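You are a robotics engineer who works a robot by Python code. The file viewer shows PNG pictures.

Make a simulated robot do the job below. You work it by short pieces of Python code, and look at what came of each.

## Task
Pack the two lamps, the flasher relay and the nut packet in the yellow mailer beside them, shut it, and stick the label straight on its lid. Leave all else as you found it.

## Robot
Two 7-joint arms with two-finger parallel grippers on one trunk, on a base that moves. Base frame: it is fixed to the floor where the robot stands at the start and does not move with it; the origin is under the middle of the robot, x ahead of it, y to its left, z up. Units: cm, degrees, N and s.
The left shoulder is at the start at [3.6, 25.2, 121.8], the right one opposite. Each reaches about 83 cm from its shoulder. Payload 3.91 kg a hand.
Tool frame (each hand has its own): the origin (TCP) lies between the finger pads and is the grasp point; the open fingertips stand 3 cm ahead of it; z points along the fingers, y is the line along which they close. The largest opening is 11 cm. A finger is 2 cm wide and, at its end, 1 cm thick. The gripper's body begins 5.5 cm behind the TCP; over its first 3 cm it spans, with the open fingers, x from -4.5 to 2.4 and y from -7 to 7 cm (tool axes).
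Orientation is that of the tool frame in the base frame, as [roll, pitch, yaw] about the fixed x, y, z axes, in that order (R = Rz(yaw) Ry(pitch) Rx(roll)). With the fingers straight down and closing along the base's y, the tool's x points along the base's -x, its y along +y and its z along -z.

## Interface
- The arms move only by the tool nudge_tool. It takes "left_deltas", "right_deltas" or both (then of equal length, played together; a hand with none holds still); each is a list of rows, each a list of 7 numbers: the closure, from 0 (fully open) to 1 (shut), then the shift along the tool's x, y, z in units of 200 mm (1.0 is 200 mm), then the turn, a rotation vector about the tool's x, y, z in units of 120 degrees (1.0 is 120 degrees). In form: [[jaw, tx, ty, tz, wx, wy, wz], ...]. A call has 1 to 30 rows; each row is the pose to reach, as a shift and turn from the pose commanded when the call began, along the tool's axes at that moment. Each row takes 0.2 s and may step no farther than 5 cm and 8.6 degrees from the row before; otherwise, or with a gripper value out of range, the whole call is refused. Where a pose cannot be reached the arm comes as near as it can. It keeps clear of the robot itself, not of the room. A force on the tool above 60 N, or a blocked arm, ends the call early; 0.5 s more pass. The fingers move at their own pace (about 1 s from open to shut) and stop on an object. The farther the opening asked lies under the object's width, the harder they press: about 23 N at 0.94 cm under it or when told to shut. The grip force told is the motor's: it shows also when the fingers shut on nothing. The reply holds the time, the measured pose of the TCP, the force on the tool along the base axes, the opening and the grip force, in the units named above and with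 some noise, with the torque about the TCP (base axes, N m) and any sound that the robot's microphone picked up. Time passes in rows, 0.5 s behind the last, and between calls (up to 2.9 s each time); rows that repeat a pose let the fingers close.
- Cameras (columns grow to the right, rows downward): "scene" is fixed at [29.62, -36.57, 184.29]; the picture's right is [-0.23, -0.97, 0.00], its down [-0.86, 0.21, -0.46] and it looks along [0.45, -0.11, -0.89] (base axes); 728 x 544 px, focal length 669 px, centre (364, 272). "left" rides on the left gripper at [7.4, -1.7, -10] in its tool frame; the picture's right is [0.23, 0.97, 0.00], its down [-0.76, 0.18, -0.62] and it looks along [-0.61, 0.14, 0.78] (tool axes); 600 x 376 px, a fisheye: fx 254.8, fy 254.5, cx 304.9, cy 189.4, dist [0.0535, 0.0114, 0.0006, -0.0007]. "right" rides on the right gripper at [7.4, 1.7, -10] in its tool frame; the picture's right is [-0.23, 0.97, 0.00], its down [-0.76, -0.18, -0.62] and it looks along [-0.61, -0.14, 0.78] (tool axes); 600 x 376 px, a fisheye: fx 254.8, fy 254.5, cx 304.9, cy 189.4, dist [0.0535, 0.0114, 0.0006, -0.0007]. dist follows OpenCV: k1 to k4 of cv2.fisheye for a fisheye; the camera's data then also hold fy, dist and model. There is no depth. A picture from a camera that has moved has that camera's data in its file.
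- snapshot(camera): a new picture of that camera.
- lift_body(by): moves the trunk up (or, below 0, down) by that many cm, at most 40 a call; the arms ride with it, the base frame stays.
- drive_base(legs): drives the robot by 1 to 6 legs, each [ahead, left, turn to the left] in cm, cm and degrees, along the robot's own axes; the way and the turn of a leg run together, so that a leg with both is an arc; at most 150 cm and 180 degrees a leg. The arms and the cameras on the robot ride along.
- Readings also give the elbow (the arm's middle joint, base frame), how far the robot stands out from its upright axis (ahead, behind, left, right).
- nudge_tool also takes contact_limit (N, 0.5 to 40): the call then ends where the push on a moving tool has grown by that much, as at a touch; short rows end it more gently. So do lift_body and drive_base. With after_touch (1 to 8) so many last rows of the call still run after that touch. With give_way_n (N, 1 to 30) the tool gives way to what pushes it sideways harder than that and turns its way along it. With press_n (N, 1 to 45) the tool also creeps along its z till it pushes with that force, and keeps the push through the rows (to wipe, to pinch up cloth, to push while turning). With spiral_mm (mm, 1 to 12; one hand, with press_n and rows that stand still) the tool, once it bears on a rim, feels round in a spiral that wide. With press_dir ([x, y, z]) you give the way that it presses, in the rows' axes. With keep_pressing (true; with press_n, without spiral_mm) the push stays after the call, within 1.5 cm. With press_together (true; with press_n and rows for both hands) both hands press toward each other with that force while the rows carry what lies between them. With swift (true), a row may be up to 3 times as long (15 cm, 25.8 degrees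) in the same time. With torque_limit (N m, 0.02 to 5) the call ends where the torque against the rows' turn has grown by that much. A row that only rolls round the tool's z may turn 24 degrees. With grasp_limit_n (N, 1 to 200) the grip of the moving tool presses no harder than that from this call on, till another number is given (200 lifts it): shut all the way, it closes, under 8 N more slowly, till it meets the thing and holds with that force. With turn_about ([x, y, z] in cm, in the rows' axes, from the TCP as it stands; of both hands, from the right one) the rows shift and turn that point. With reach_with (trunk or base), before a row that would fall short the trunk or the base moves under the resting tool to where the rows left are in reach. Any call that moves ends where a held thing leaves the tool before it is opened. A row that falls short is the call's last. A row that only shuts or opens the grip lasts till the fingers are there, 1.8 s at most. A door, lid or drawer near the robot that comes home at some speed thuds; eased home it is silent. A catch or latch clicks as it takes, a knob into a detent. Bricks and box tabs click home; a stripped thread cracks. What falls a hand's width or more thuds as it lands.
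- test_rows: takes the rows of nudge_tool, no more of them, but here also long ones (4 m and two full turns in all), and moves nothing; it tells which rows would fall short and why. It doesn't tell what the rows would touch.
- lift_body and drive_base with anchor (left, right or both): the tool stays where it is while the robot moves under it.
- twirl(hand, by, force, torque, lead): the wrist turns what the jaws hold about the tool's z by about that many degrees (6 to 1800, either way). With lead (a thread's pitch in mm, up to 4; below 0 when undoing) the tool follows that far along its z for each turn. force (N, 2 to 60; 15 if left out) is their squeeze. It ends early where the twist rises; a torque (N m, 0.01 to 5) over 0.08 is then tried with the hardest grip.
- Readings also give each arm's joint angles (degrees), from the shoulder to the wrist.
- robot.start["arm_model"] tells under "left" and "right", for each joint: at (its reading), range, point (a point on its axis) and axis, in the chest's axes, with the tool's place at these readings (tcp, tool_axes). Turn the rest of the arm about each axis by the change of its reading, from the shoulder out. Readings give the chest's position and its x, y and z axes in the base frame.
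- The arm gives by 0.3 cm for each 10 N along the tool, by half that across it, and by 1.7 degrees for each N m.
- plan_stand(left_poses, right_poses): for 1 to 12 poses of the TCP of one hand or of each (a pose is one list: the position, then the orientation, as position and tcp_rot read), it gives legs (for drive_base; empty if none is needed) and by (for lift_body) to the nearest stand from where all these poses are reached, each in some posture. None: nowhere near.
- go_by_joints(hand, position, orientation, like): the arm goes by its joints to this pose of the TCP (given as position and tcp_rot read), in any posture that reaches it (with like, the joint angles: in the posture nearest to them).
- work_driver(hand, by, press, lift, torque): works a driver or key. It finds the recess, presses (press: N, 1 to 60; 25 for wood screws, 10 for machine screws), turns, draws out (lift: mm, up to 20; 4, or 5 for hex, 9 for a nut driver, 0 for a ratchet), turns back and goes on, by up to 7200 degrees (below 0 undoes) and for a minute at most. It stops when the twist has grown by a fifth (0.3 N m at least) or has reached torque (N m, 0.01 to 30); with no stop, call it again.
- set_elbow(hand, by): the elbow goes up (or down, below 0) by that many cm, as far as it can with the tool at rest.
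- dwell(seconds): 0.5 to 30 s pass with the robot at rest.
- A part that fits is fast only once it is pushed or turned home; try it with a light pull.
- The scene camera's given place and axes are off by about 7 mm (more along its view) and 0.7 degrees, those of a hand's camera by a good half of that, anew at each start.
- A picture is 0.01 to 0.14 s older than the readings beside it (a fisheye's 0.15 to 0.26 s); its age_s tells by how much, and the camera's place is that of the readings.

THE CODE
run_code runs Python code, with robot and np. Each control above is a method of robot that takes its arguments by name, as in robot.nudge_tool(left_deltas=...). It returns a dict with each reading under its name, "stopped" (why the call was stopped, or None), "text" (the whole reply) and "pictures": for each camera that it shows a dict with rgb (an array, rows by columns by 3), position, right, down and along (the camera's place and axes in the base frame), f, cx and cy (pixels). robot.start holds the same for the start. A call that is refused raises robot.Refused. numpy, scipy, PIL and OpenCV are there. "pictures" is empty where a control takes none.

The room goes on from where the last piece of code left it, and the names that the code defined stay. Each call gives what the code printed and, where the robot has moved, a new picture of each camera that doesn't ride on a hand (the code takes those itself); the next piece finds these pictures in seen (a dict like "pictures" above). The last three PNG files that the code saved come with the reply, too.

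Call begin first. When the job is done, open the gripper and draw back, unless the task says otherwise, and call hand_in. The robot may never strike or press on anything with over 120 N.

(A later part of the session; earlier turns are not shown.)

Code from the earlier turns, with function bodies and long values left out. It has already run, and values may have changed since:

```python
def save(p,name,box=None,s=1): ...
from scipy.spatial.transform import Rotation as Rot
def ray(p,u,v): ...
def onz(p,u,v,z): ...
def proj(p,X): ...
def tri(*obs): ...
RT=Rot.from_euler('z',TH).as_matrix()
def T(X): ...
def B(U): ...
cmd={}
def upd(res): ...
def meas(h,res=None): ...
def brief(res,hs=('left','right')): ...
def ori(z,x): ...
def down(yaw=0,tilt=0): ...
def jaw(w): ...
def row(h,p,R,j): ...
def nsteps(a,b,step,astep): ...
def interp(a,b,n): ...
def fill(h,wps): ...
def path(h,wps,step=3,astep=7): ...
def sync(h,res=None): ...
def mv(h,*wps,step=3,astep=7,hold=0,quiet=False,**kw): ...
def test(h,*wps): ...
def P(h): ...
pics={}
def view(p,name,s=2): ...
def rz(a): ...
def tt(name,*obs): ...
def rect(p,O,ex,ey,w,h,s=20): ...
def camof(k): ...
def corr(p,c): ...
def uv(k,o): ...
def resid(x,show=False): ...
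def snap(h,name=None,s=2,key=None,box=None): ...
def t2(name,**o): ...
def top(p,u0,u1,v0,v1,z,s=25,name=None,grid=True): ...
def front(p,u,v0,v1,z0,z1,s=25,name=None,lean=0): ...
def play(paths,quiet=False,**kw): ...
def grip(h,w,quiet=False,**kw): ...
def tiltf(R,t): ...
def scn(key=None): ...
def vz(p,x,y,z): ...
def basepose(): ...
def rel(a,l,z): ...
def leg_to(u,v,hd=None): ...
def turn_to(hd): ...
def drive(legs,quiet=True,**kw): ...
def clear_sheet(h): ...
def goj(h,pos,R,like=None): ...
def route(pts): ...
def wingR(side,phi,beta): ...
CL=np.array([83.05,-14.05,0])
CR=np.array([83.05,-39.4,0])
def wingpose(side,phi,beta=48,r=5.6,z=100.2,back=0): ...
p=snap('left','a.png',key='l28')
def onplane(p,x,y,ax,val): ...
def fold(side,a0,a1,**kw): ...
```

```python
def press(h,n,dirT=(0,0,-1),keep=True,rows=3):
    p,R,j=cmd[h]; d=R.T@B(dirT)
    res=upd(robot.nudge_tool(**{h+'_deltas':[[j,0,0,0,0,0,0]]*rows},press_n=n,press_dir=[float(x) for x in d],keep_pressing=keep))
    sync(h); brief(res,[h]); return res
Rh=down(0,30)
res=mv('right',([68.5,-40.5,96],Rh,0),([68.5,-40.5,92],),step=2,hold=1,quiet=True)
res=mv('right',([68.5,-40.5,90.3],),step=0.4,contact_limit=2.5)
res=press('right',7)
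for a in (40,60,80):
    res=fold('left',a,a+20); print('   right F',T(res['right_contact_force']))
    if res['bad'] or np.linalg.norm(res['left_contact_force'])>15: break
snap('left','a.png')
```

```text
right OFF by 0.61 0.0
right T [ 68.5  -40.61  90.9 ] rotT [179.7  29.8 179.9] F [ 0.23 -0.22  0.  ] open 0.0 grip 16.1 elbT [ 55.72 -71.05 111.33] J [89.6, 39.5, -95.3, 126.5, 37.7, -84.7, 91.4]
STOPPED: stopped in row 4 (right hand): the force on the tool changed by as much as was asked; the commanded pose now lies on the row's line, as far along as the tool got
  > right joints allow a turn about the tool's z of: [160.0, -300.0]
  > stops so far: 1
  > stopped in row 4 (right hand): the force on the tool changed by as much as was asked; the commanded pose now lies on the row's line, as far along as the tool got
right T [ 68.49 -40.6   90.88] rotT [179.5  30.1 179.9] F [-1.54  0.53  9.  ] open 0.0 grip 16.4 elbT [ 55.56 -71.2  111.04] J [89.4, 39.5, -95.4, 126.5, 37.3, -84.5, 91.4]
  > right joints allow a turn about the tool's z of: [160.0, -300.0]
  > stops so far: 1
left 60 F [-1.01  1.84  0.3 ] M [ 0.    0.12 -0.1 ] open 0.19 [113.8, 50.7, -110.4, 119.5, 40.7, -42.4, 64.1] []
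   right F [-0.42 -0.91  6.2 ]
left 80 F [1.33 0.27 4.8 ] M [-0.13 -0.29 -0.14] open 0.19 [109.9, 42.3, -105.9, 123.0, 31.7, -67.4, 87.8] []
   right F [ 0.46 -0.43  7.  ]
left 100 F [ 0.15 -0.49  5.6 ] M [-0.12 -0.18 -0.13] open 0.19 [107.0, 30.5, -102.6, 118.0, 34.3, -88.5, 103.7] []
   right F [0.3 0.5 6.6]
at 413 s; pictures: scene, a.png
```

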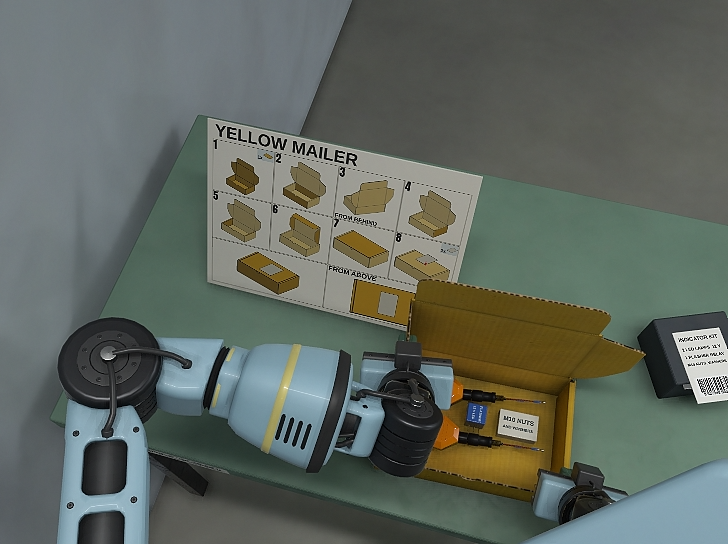

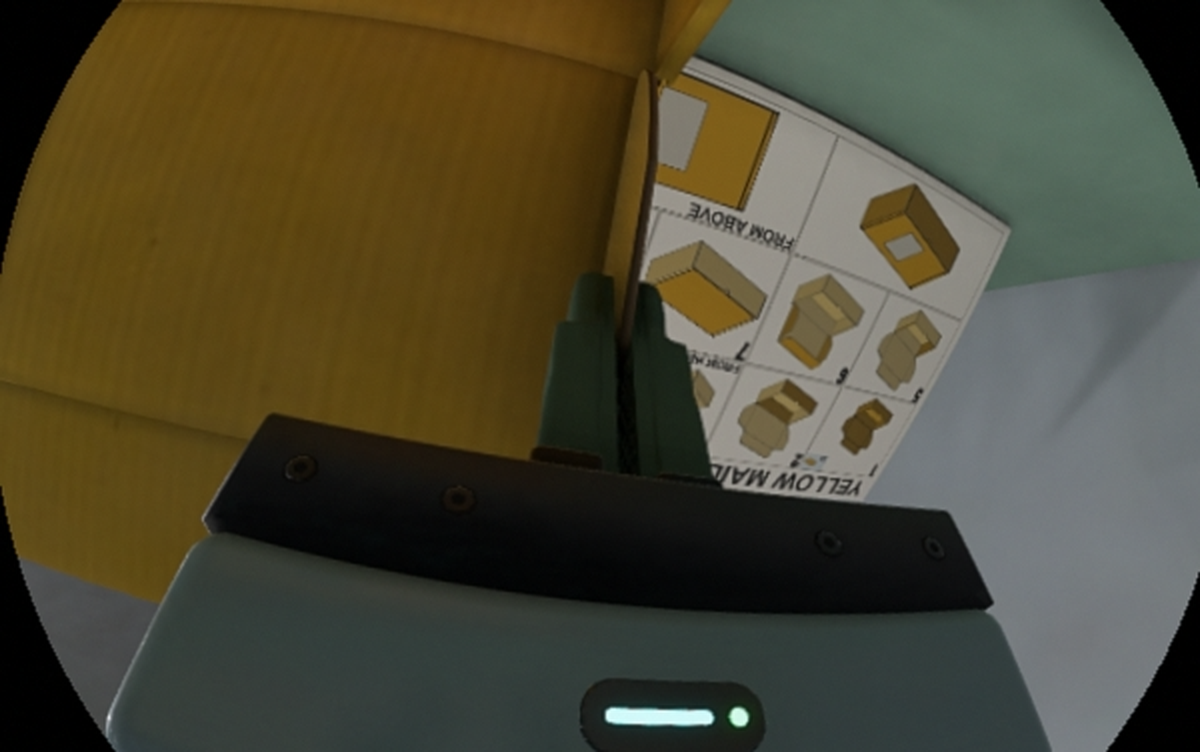

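```python
res=grip('left',8)
robot.dwell(seconds=1.0)
p=snap('left','a.png',key='l29')
save(scn('s4'),'b.png',(340,260,728,544),3)
```

```text
left T [ 77.53 -15.06 100.36] rotT [-179.5   48.5 -170.4] F [0.65 0.69 0.3 ] open 8.0 grip 0.0 elbT [ 59.61  12.4  119.35] J [106.9, 30.7, -102.4, 118.2, 34.4, -88.3, 103.5]
  > left joints allow a turn about the tool's z of: [310.0, -150.0]
  > stops so far: 1
at 415 s; pictures: scene, a.png, b.png
```

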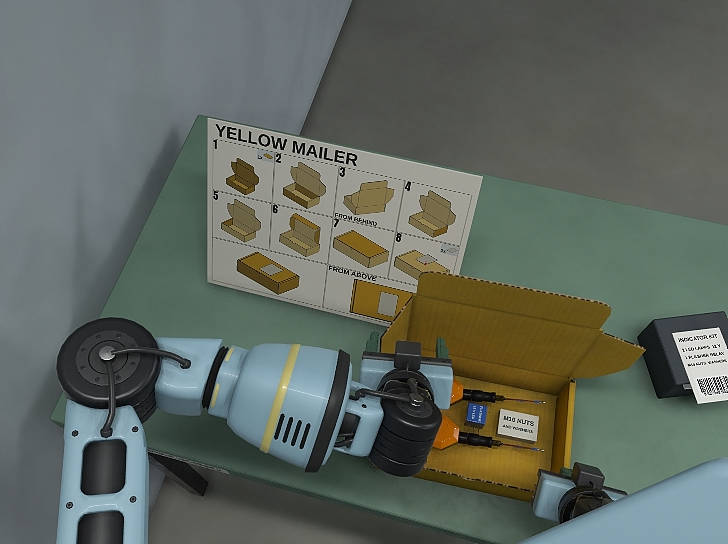

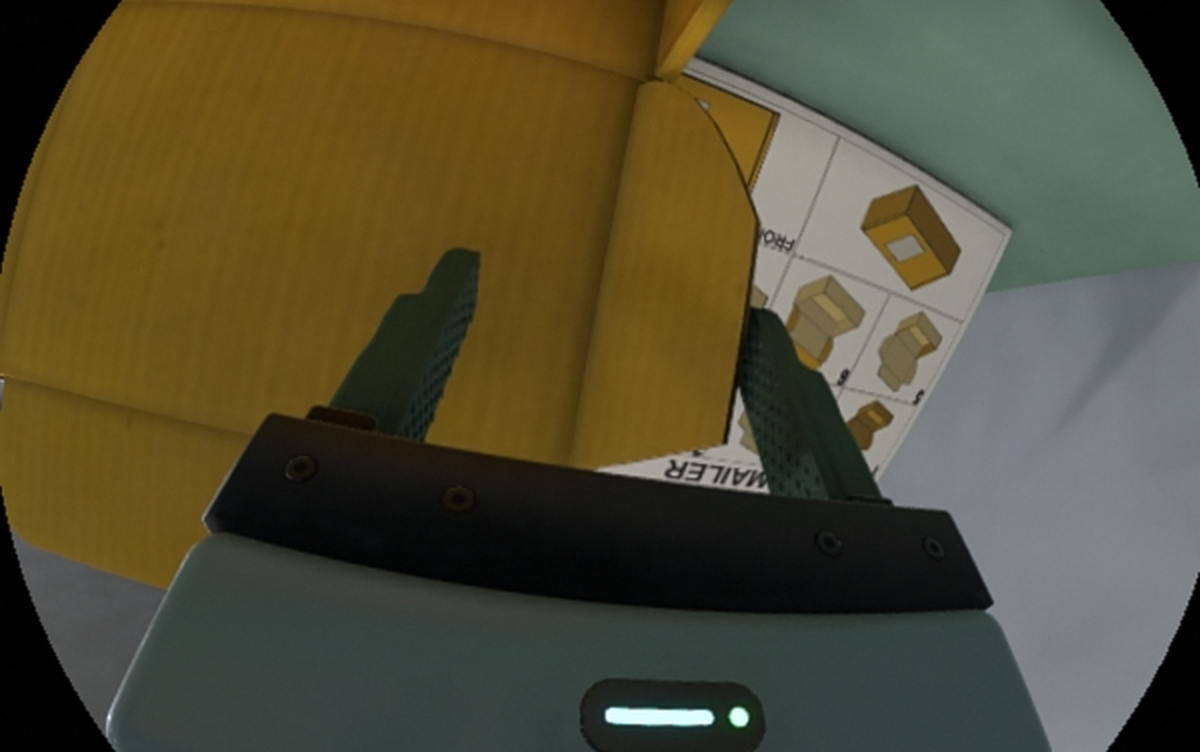

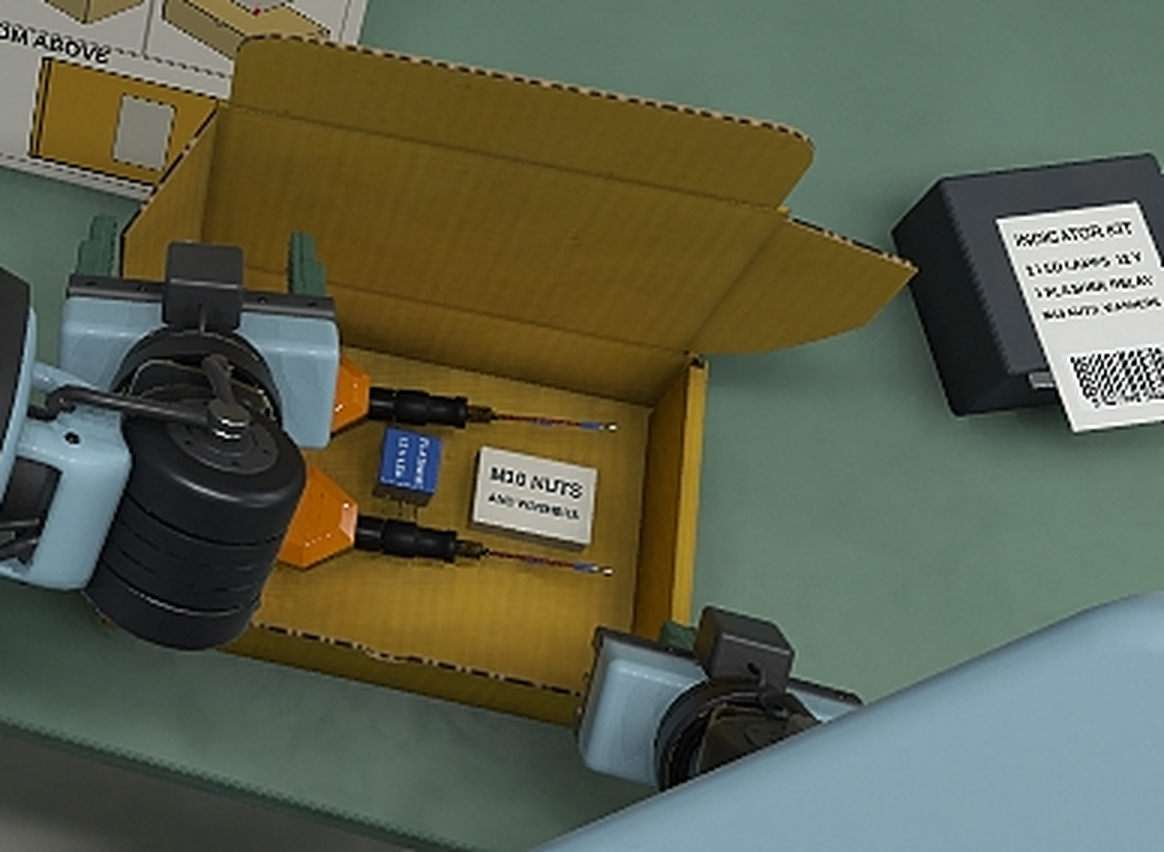

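```python
res=grip('left',11,quiet=True)
robot.dwell(seconds=1.0)
p=snap('left','a.png',key='l30')
save(scn('s5'),'b.png',(340,260,520,400),6)
for k,q in (('l29',(727,442)),): print(onplane(pics[k],q[0]/2,q[1]/2,2,101.9))
```

```text
[ 75.91 -12.27 101.9 ]
at 417 s; pictures: scene, a.png, b.png
```

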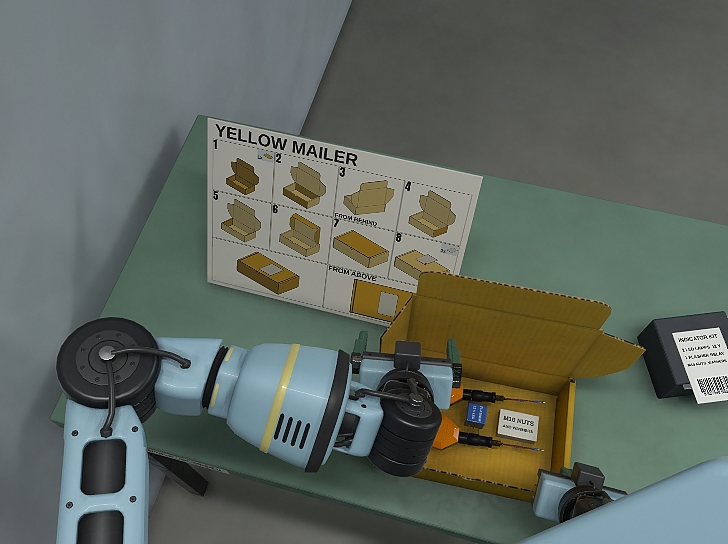

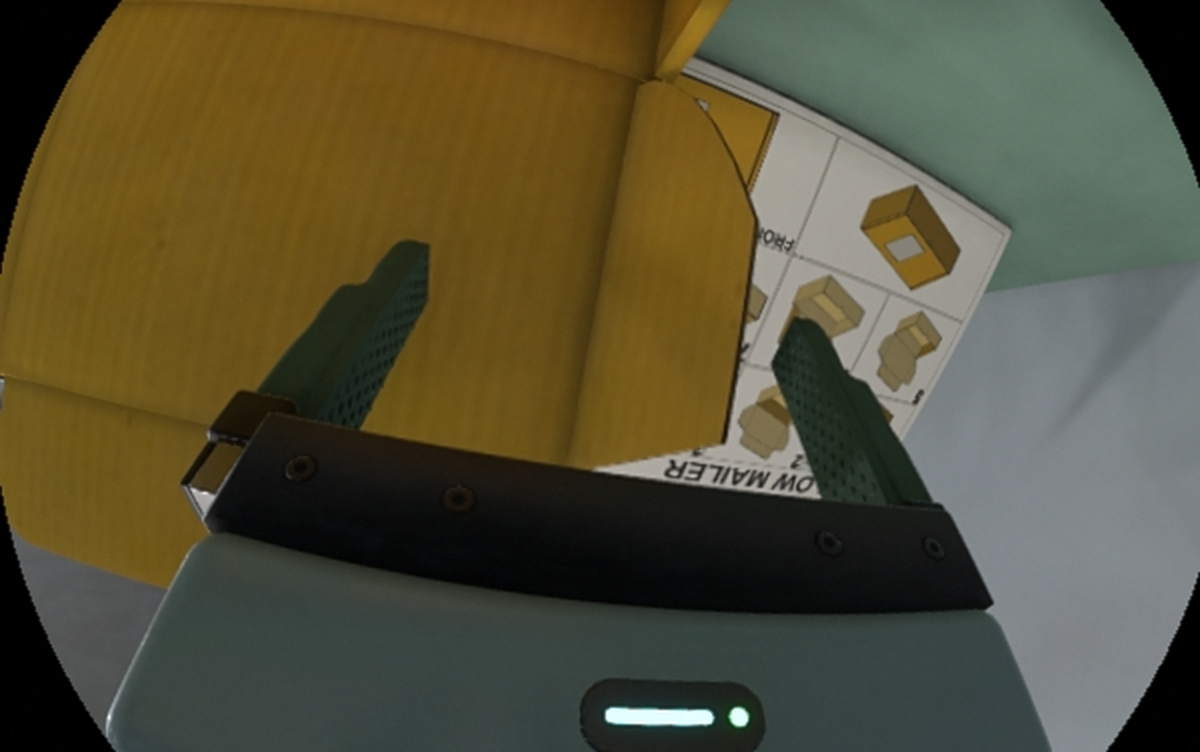

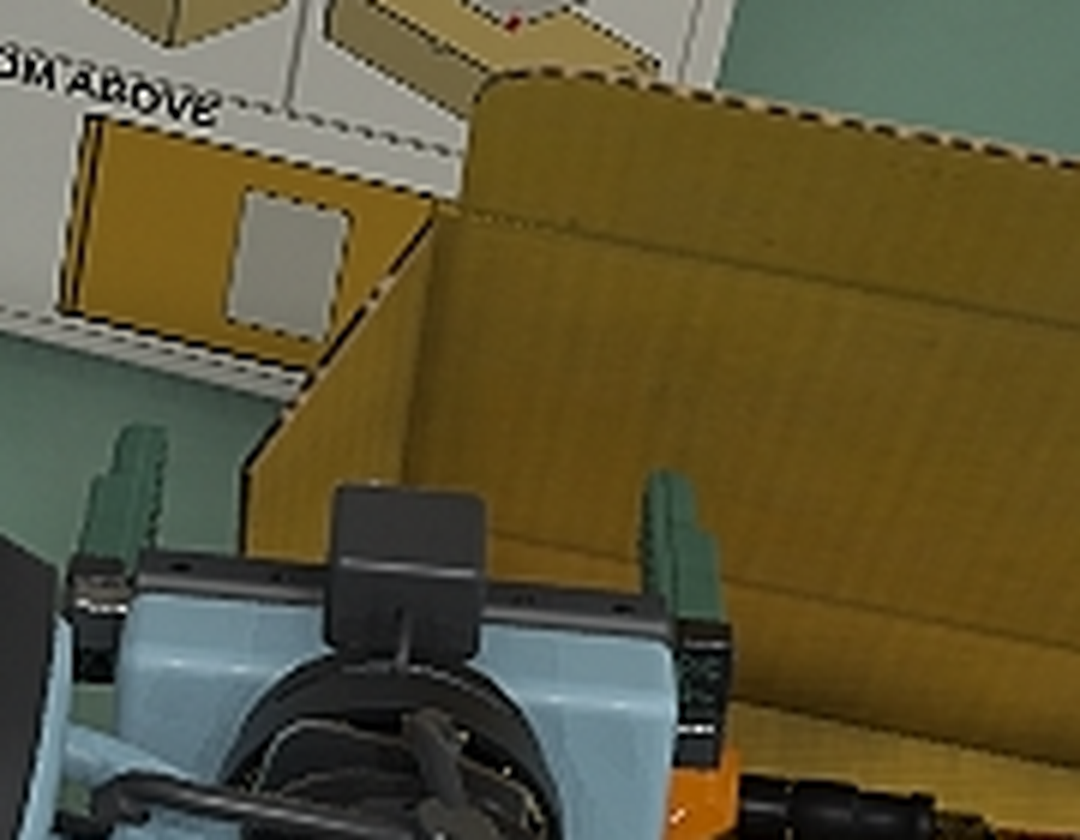

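```python
c=t2('corner',l30=(725,442),s5=(340+245/6,260+468/6))
s5=pics['s5']
a=T(onz(s5,340+435/6,260+215/6,104.1)); print('crease top',a)
print('angle',np.degrees(np.arctan2(-(c[0]-a[0]),c[1]-a[1])))
top(s5,60,90,-48,-6,87.9,s=28,name='a.png');
```

```text
corner [ 77.63 -11.28 101.95] [0.03 0.03]
crease top [ 83.76 -14.06 104.1 ]
angle 65.61960991866462
at 417 s; pictures: a.png
```

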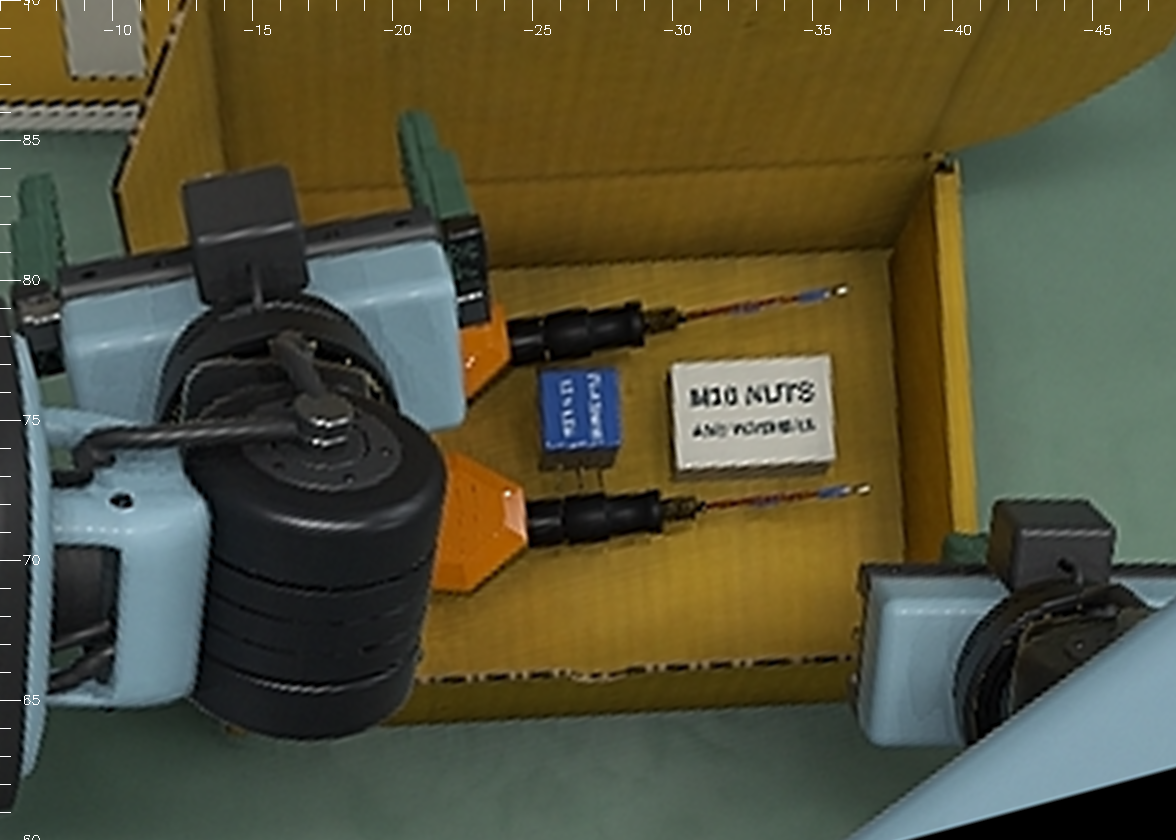

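```python
CL[:2]=[83.45,-14.05]
cmd['left'][2]=jaw(8)
res=fold('left',100,66)
res=grip('left',0,quiet=True)
for a0,a1 in ((66,100),(100,115),(115,124),(124,131)):
    res=fold('left',a0,a1); print('   right F',T(res['right_contact_force']))
    if res['bad'] or np.linalg.norm(res['left_contact_force'])>15: break
snap('left','a.png')
```

```text
left 66 F [ 0.33 -0.39  0.4 ] M [-0.01  0.03  0.01] open 7.96 [110.1, 48.6, -106.6, 120.3, 37.6, -51.0, 70.6] []
left 100 F [-1.   -0.89 -2.8 ] M [ 0.17  0.27 -0.11] open 0.22 [106.5, 30.8, -101.3, 117.2, 35.2, -88.2, 102.0] []
   right F [-0.13 -0.18  6.7 ]
left 115 F [-0.11  0.62 -3.4 ] M [ 0.5   0.16 -0.07] open 0.24 [104.3, 21.9, -98.7, 108.7, 38.9, -100.5, 111.6] []
   right F [-2.31 -0.35  7.1 ]
left 124 F [-0.01  1.48 -3.5 ] M [ 0.54  0.18 -0.1 ] open 0.26 [104.1, 17.0, -97.9, 102.3, 41.9, -105.8, 116.8] []
   right F [-1.16 -0.18  7.4 ]
left 131 F [ 0.43  0.46 -3.9 ] M [ 0.51  0.17 -0.13] open 0.27 [105.7, 13.2, -99.6, 96.7, 46.4, -107.6, 121.8] []
   right F [-0.69  0.65  7.  ]
at 428 s; pictures: scene, a.png
```

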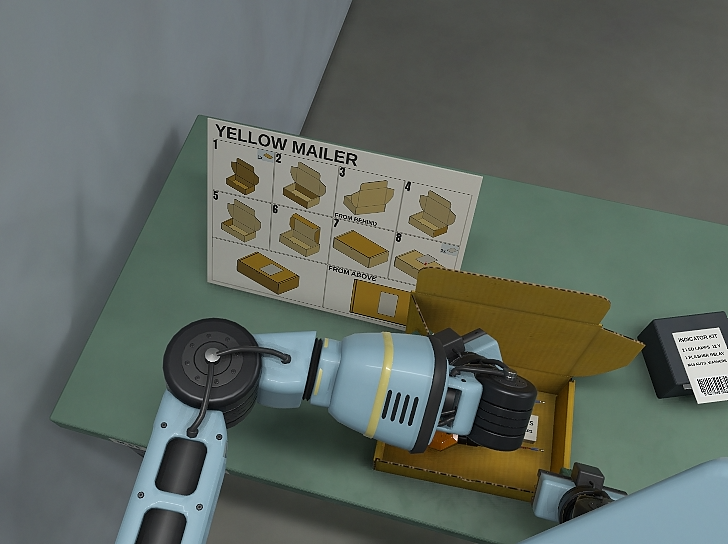

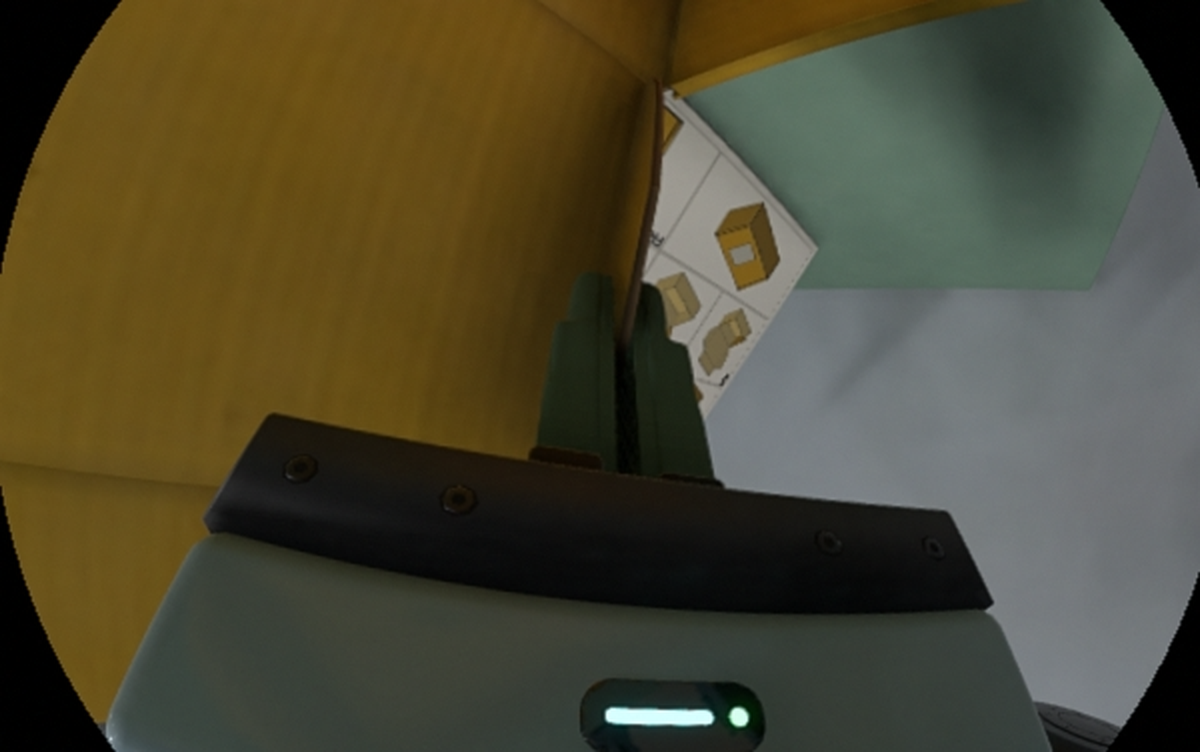

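```python
res=fold('left',131,98)
res=grip('left',5,quiet=True)
res=mv('left',wingpose('left',92,back=7),step=1.5,hold=3)
p=snap('left','a.png',key='l31')
save(scn('s6'),'b.png',(340,260,520,400),6)
top(pics['s6'],60,90,-48,-6,87.9,s=28,name='c.png');
```

```text
left 98 F [-0.49 -0.15 -3.3 ] M [ 0.23  0.25 -0.07] open 0.24 [109.3, 31.4, -104.8, 117.9, 35.8, -84.7, 103.3] []
left T [ 72.54 -14.43 104.95] rotT [ 179.8   48.1 -178. ] F [-0.03 -0.36  0.1 ] open 5.02 grip 0.1 elbT [ 57.99  15.32 123.08] J [114.9, 35.7, -102.8, 131.3, 40.4, -88.6, 102.4]
  > left joints allow a turn about the tool's z of: [310.0, -160.0]
  > stops so far: 1
at 433 s; pictures: scene, a.png, b.png, c.png
```

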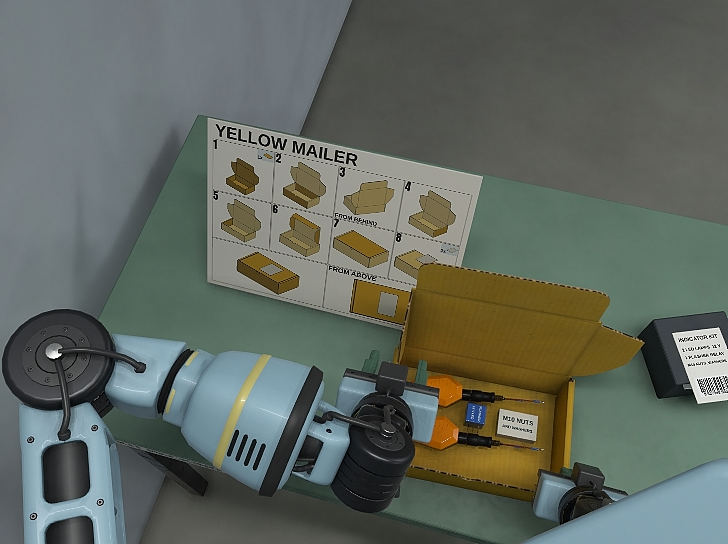

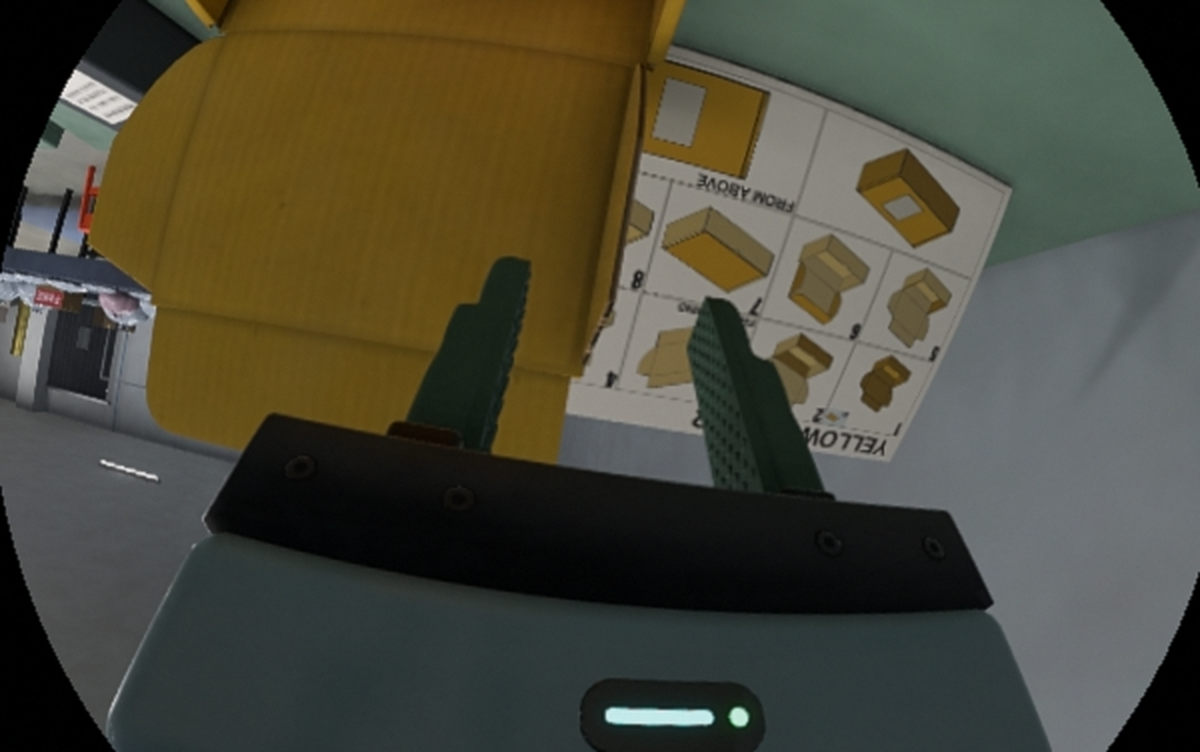

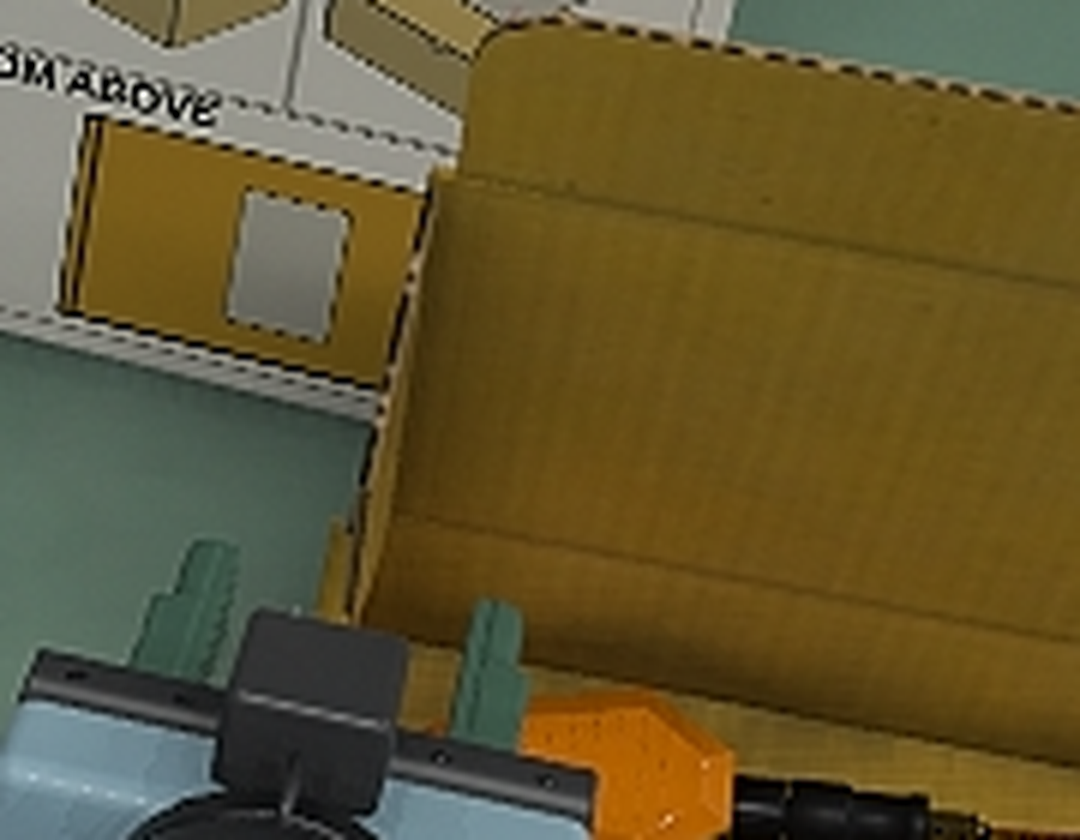

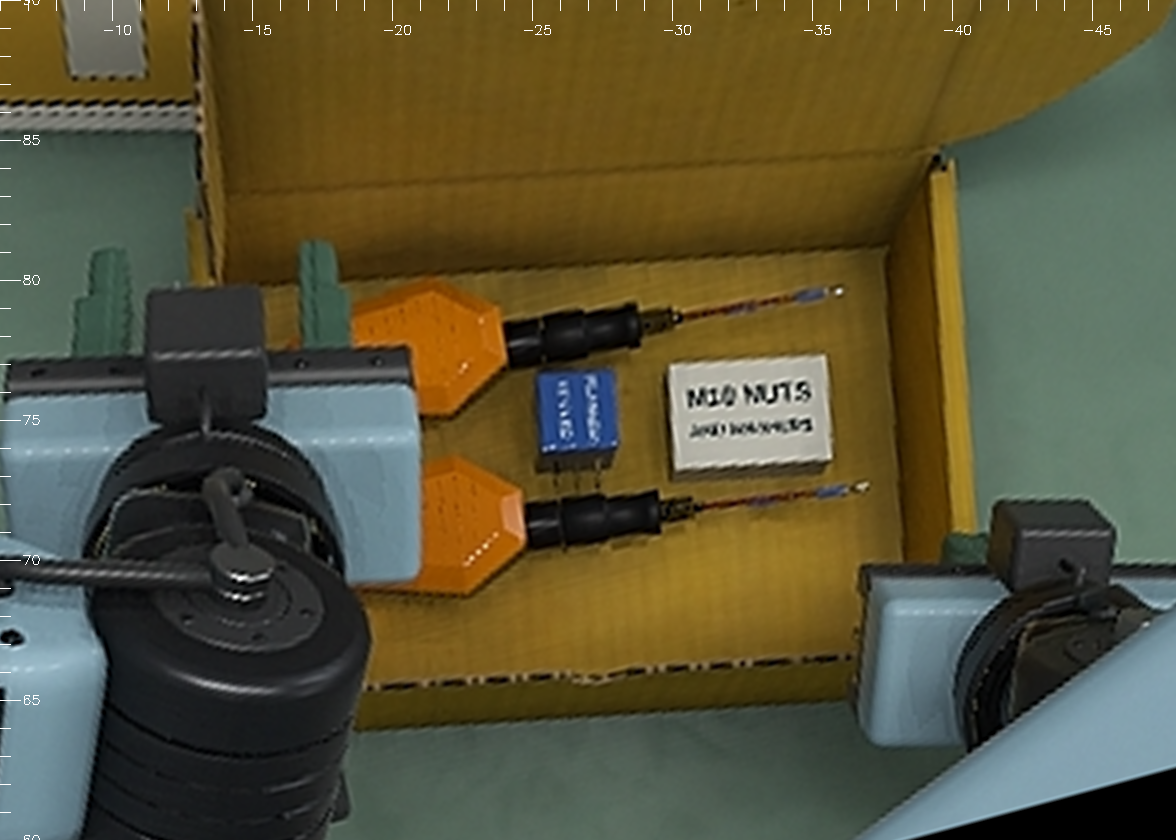

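```python
c=t2('corner',l31=(613,300),s6=(340+370/6,260+455/6))
a=t2('lidTL',l31=(581,377),s6=(340+432/6,260+170/6))
print('angle',np.degrees(np.arctan2(-(c[0]-a[0]),c[1]-a[1])))
save(pics['s6'],'a.png',(540,280,680,420),7)
```

```text
corner [ 78.67 -13.88 101.92] [0.03 0.03]
lidTL [ 84.55 -13.82 104.67] [0.05 0.05]
angle 90.64883748731435
at 433 s; pictures: a.png
```

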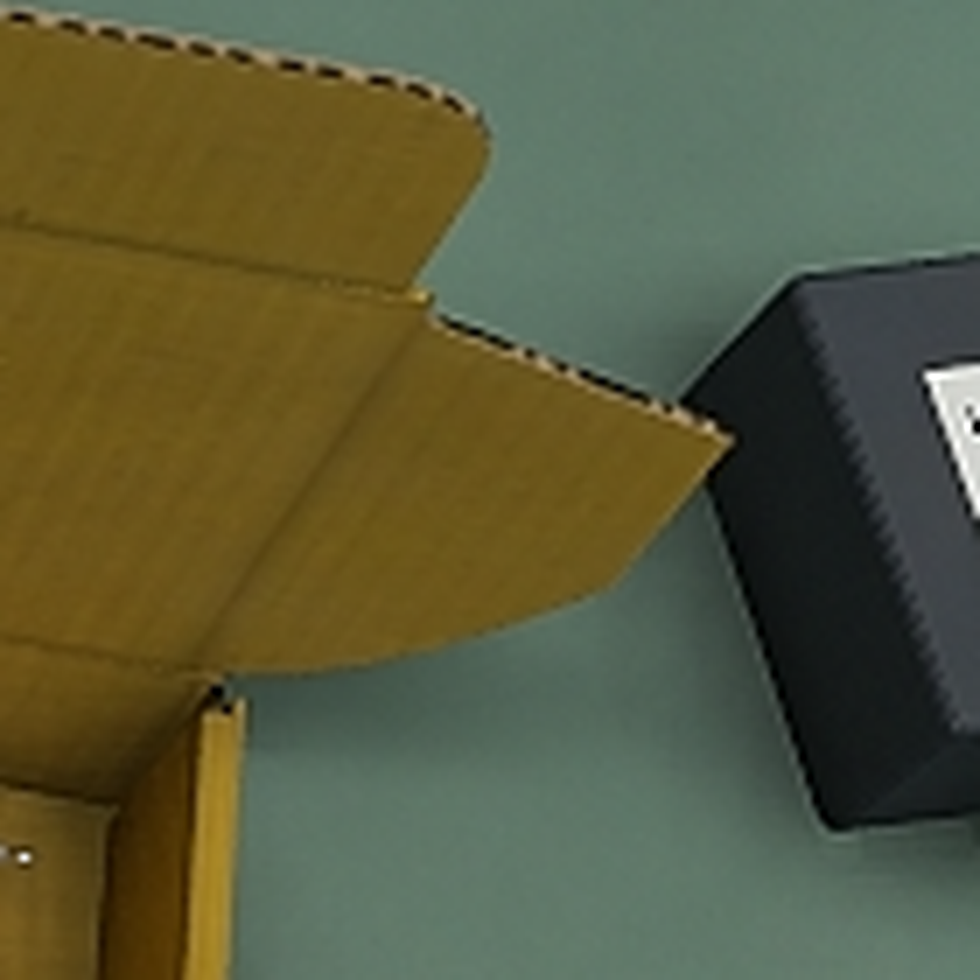

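```python
s6=pics['s6']
print('lidTR',T(onz(s6,540+430/7,280+295/7,104.7)),'hingeR',T(onz(s6,540+195/7,280+668/7,87.9)),'corner',T(onz(s6,540+733/7,280+438/7,101.8)))
res=mv('right',([67,-42,98],Rh),step=1.5,quiet=True)
res=mv('left',([68.3,-13.95,97],Rh,0),([68.3,-13.95,92],),step=2,hold=1,quiet=True)
res=mv('left',([68.3,-13.95,90.3],),step=0.4,contact_limit=2.5,quiet=True)
res=press('left',7)
LID=dict(o=np.array([83.95,-26.5,87.9]),yaw=3.4,lean=4.0)
def lidM(): return (Rot.from_euler('z',LID['yaw'],degrees=True)*Rot.from_euler('y',LID['lean'],degrees=True)).as_matrix()
def wingpose(side,phi,beta=48,r=5.6,z=12.3,back=0):
    R,er=wingR(side,phi,beta); M=lidM(); s=1 if side=='left' else -1
    R=RT@M@RT.T@R
    return LID['o']+M@(np.array([0,s*12.68,z])+er*r)-back*T(R[:,2]),R
print(wingpose('right',0,r=6.5,z=13.9)[0],wingpose('right',0,r=0,z=16.8)[0])
test('right',([72,-53,108],down(70,35)),wingpose('right',0,back=7),wingpose('right',0),*[wingpose('right',a) for a in (30,60,90,120,133)])
res=mv('right',([72,-53,108],down(70,35),3.0),wingpose('right',0,back=7),hold=2)
p=snap('right','a.png',key='r14')
```

```text
lidTR [ 86.17 -38.69 104.7 ] hingeR [ 84.7  -38.99  87.9 ] corner [ 86.2  -45.28 101.8 ]
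left OFF by 0.61 0.0
left T [ 68.27 -14.    90.91] rotT [179.9  29.9 180. ] F [-0.36  0.03  1.9 ] open 0.0 grip 17.4 elbT [ 57.81  15.43 116.49] J [102.3, 36.1, -109.6, 126.3, 41.1, -78.6, 100.8]
STOPPED: stopped in row 5 (left hand): the force on the tool changed by as much as was asked; the commanded pose now lies on the row's line, as far along as the tool got
  > left joints allow a turn about the tool's z of: [300.0, -160.0]
  > stops so far: 1
  > stopped in row 5 (left hand): the force on the tool changed by as much as was asked; the commanded pose now lies on the row's line, as far along as the tool got
left T [ 68.27 -14.01  90.88] rotT [179.9  30.1 179.9] F [-0.11  0.62  8.8 ] open 0.0 grip 16.7 elbT [ 57.81  15.43 116.49] J [102.1, 36.1, -109.6, 126.3, 40.6, -78.6, 101.0]
  > left joints allow a turn about the tool's z of: [300.0, -160.0]
  > stops so far: 1
[ 86.06 -45.59 101.77] [ 85.87 -39.09 104.66]
every row is in reach
right T [ 86.49 -49.81 104.62] rotT [173.9  47.7 -91.1] F [0.13 0.18 0.5 ] open 2.98 grip 0.0 elbT [ 57.72 -69.49 116.87] J [100.2, 36.3, -77.6, 53.4, 127.7, -84.5, -77.1]
  > right joints allow a turn about the tool's z of: [260.0, -100.0]
  > stops so far: 1
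at 443 s; pictures: scene, a.png
```

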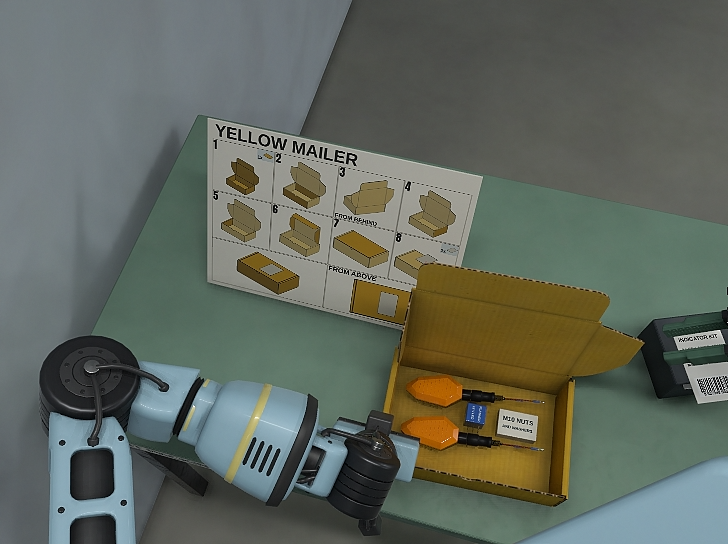

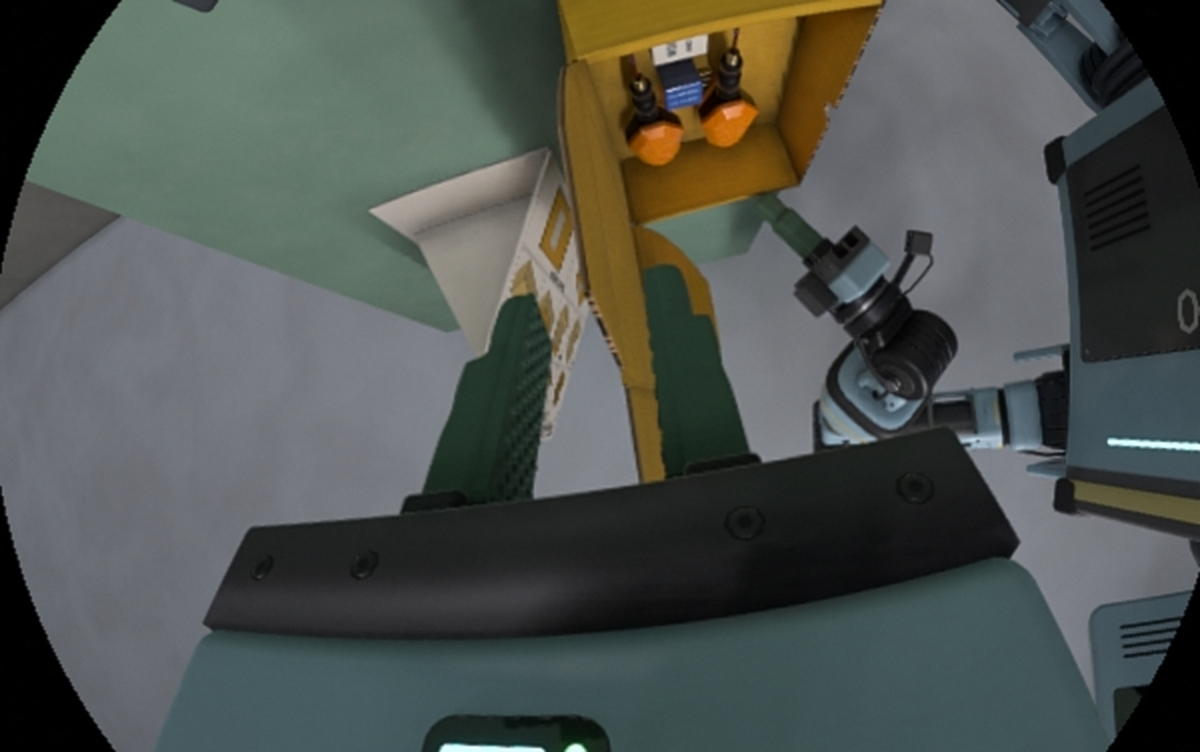

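```python
for q in [(560,100),(570,200),(586,290)]: print(onplane(pics['r14'],q[0]/2,q[1]/2,1,-45.4))
print(t2('corner',r14=(586,290),s6=(540+733/7,280+438/7)))
LID['o']=np.array([84.05,-26.35,87.9]); LID['lean']=4.5
print(wingpose('right',0,r=6.5,z=13.9)[0])
res=mv('right',wingpose('right',0),step=1,hold=2,contact_limit=4)
res=grip('right',0,grasp_limit_n=14)
for a in (0,25,50,75):
    res=fold('right',a,a+25); print('   left F',T(res['left_contact_force']))
    if res['bad'] or np.linalg.norm(res['right_contact_force'])>15: break
snap('right','a.png')
```

```text
[ 85.71 -45.4   93.91]
[ 86.27 -45.4   98.19]
[ 86.48 -45.4  101.58]
corner [ 86.41 -45.37 101.54] [0.08 0.08]
[ 86.41 -45.37 101.54]
[ 86.28 -45.43 101.76]
right T [ 85.94 -44.59 100.47] rotT [174.   47.7 -91.1] F [-0.36  0.03  0.  ] open 2.98 grip 0.0 elbT [ 58.34 -68.26 114.48] J [95.5, 33.4, -77.2, 57.8, 125.0, -77.0, -74.6]
  > right joints allow a turn about the tool's z of: [260.0, -100.0]
  > stops so far: 1
right T [ 86.02 -44.71 100.39] rotT [174.   47.7 -91.2] F [ 1.29  0.14 -0.4 ] open 0.24 grip 13.9 elbT [ 58.34 -68.26 114.48] J [95.5, 33.4, -77.1, 57.8, 124.8, -77.1, -74.5]
  > right joints allow a turn about the tool's z of: [260.0, -100.0]
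  > stops so far: 1
right 25 F [ 0.18 -2.41  4.9 ] M [ 0.01 -0.13  0.1 ] open 0.26 [95.5, 46.9, -82.7, 86.4, 112.8, -50.1, -39.8] []
   left F [-0.14 -0.99  6.8 ]
right 50 F [ 0.28 -1.56  4.  ] M [ 0.07 -0.19  0.05] open 0.26 [104.2, 50.6, -95.1, 105.8, 75.0, -38.3, 18.7] []
   left F [ 0.14 -0.04  5.8 ]
right 75 F [ 0.24 -1.69  4.5 ] M [-0.08 -0.12  0.05] open 0.26 [101.0, 43.8, -92.1, 114.6, 43.9, -60.9, 65.1] []
   left F [0.14 2.24 7.8 ]
right 100 F [-1.18  0.5   5.4 ] M [-0.06 -0.15  0.1 ] open 0.26 [101.1, 30.5, -91.6, 111.4, 38.2, -86.6, 89.5] []
   left F [0.47 0.6  7.  ]
at 455 s; pictures: scene, a.png
```

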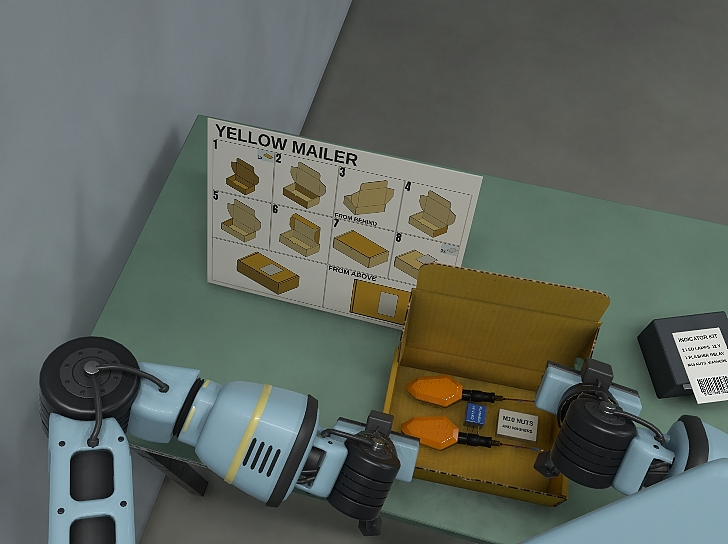

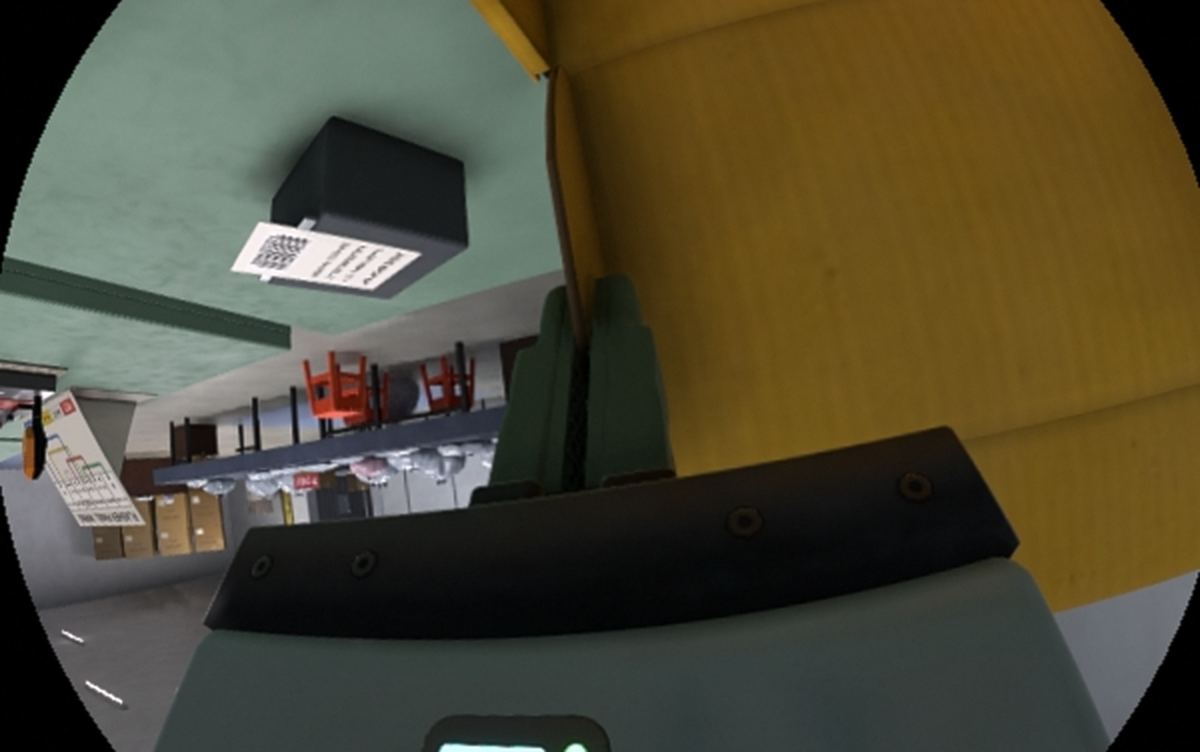

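```python
for a0,a1 in ((100,118),(118,130)):
    res=fold('right',a0,a1); print('   left F',T(res['left_contact_force']))
    if res['bad'] or np.linalg.norm(res['right_contact_force'])>15: break
res=fold('right',a1,95)
res=grip('right',5,quiet=True)
res=mv('right',wingpose('right',90,back=8),step=1.5,hold=3)
p=snap('right','a.png',key='r15')
res=mv('right',([66,-54,108],down(20,30)),hold=2,quiet=True)
save(scn('s7'),'b.png',(360,240,660,520),4)
```

```text
right 118 F [-1.32  2.01  5.1 ] M [-0.15 -0.1   0.16] open 0.26 [100.0, 19.6, -90.7, 101.4, 39.3, -101.0, 101.8] []
   left F [0.65 0.47 5.4 ]
right 130 F [-1.15  2.11  6.6 ] M [-0.02 -0.08  0.17] open 0.26 [100.3, 12.8, -90.1, 92.3, 41.4, -108.1, 108.3] []
   left F [ 0.41 -0.34  5.9 ]
right 95 F [-2.03  1.63  3.4 ] M [-0.05  0.04  0.09] open 0.25 [100.7, 33.1, -91.6, 112.9, 38.3, -82.4, 85.7] []
right T [ 74.88 -39.49 106.37] rotT [-179.7   43.5 -176.7] F [ 0.28 -0.3   0.4 ] open 5.03 grip 0.0 elbT [ 57.42 -70.71 119.83] J [106.3, 38.8, -88.8, 126.1, 45.4, -86.7, 85.0]
  > right joints allow a turn about the tool's z of: [160.0, -290.0]
  > stops so far: 1
at 465 s; pictures: scene, a.png, b.png
```

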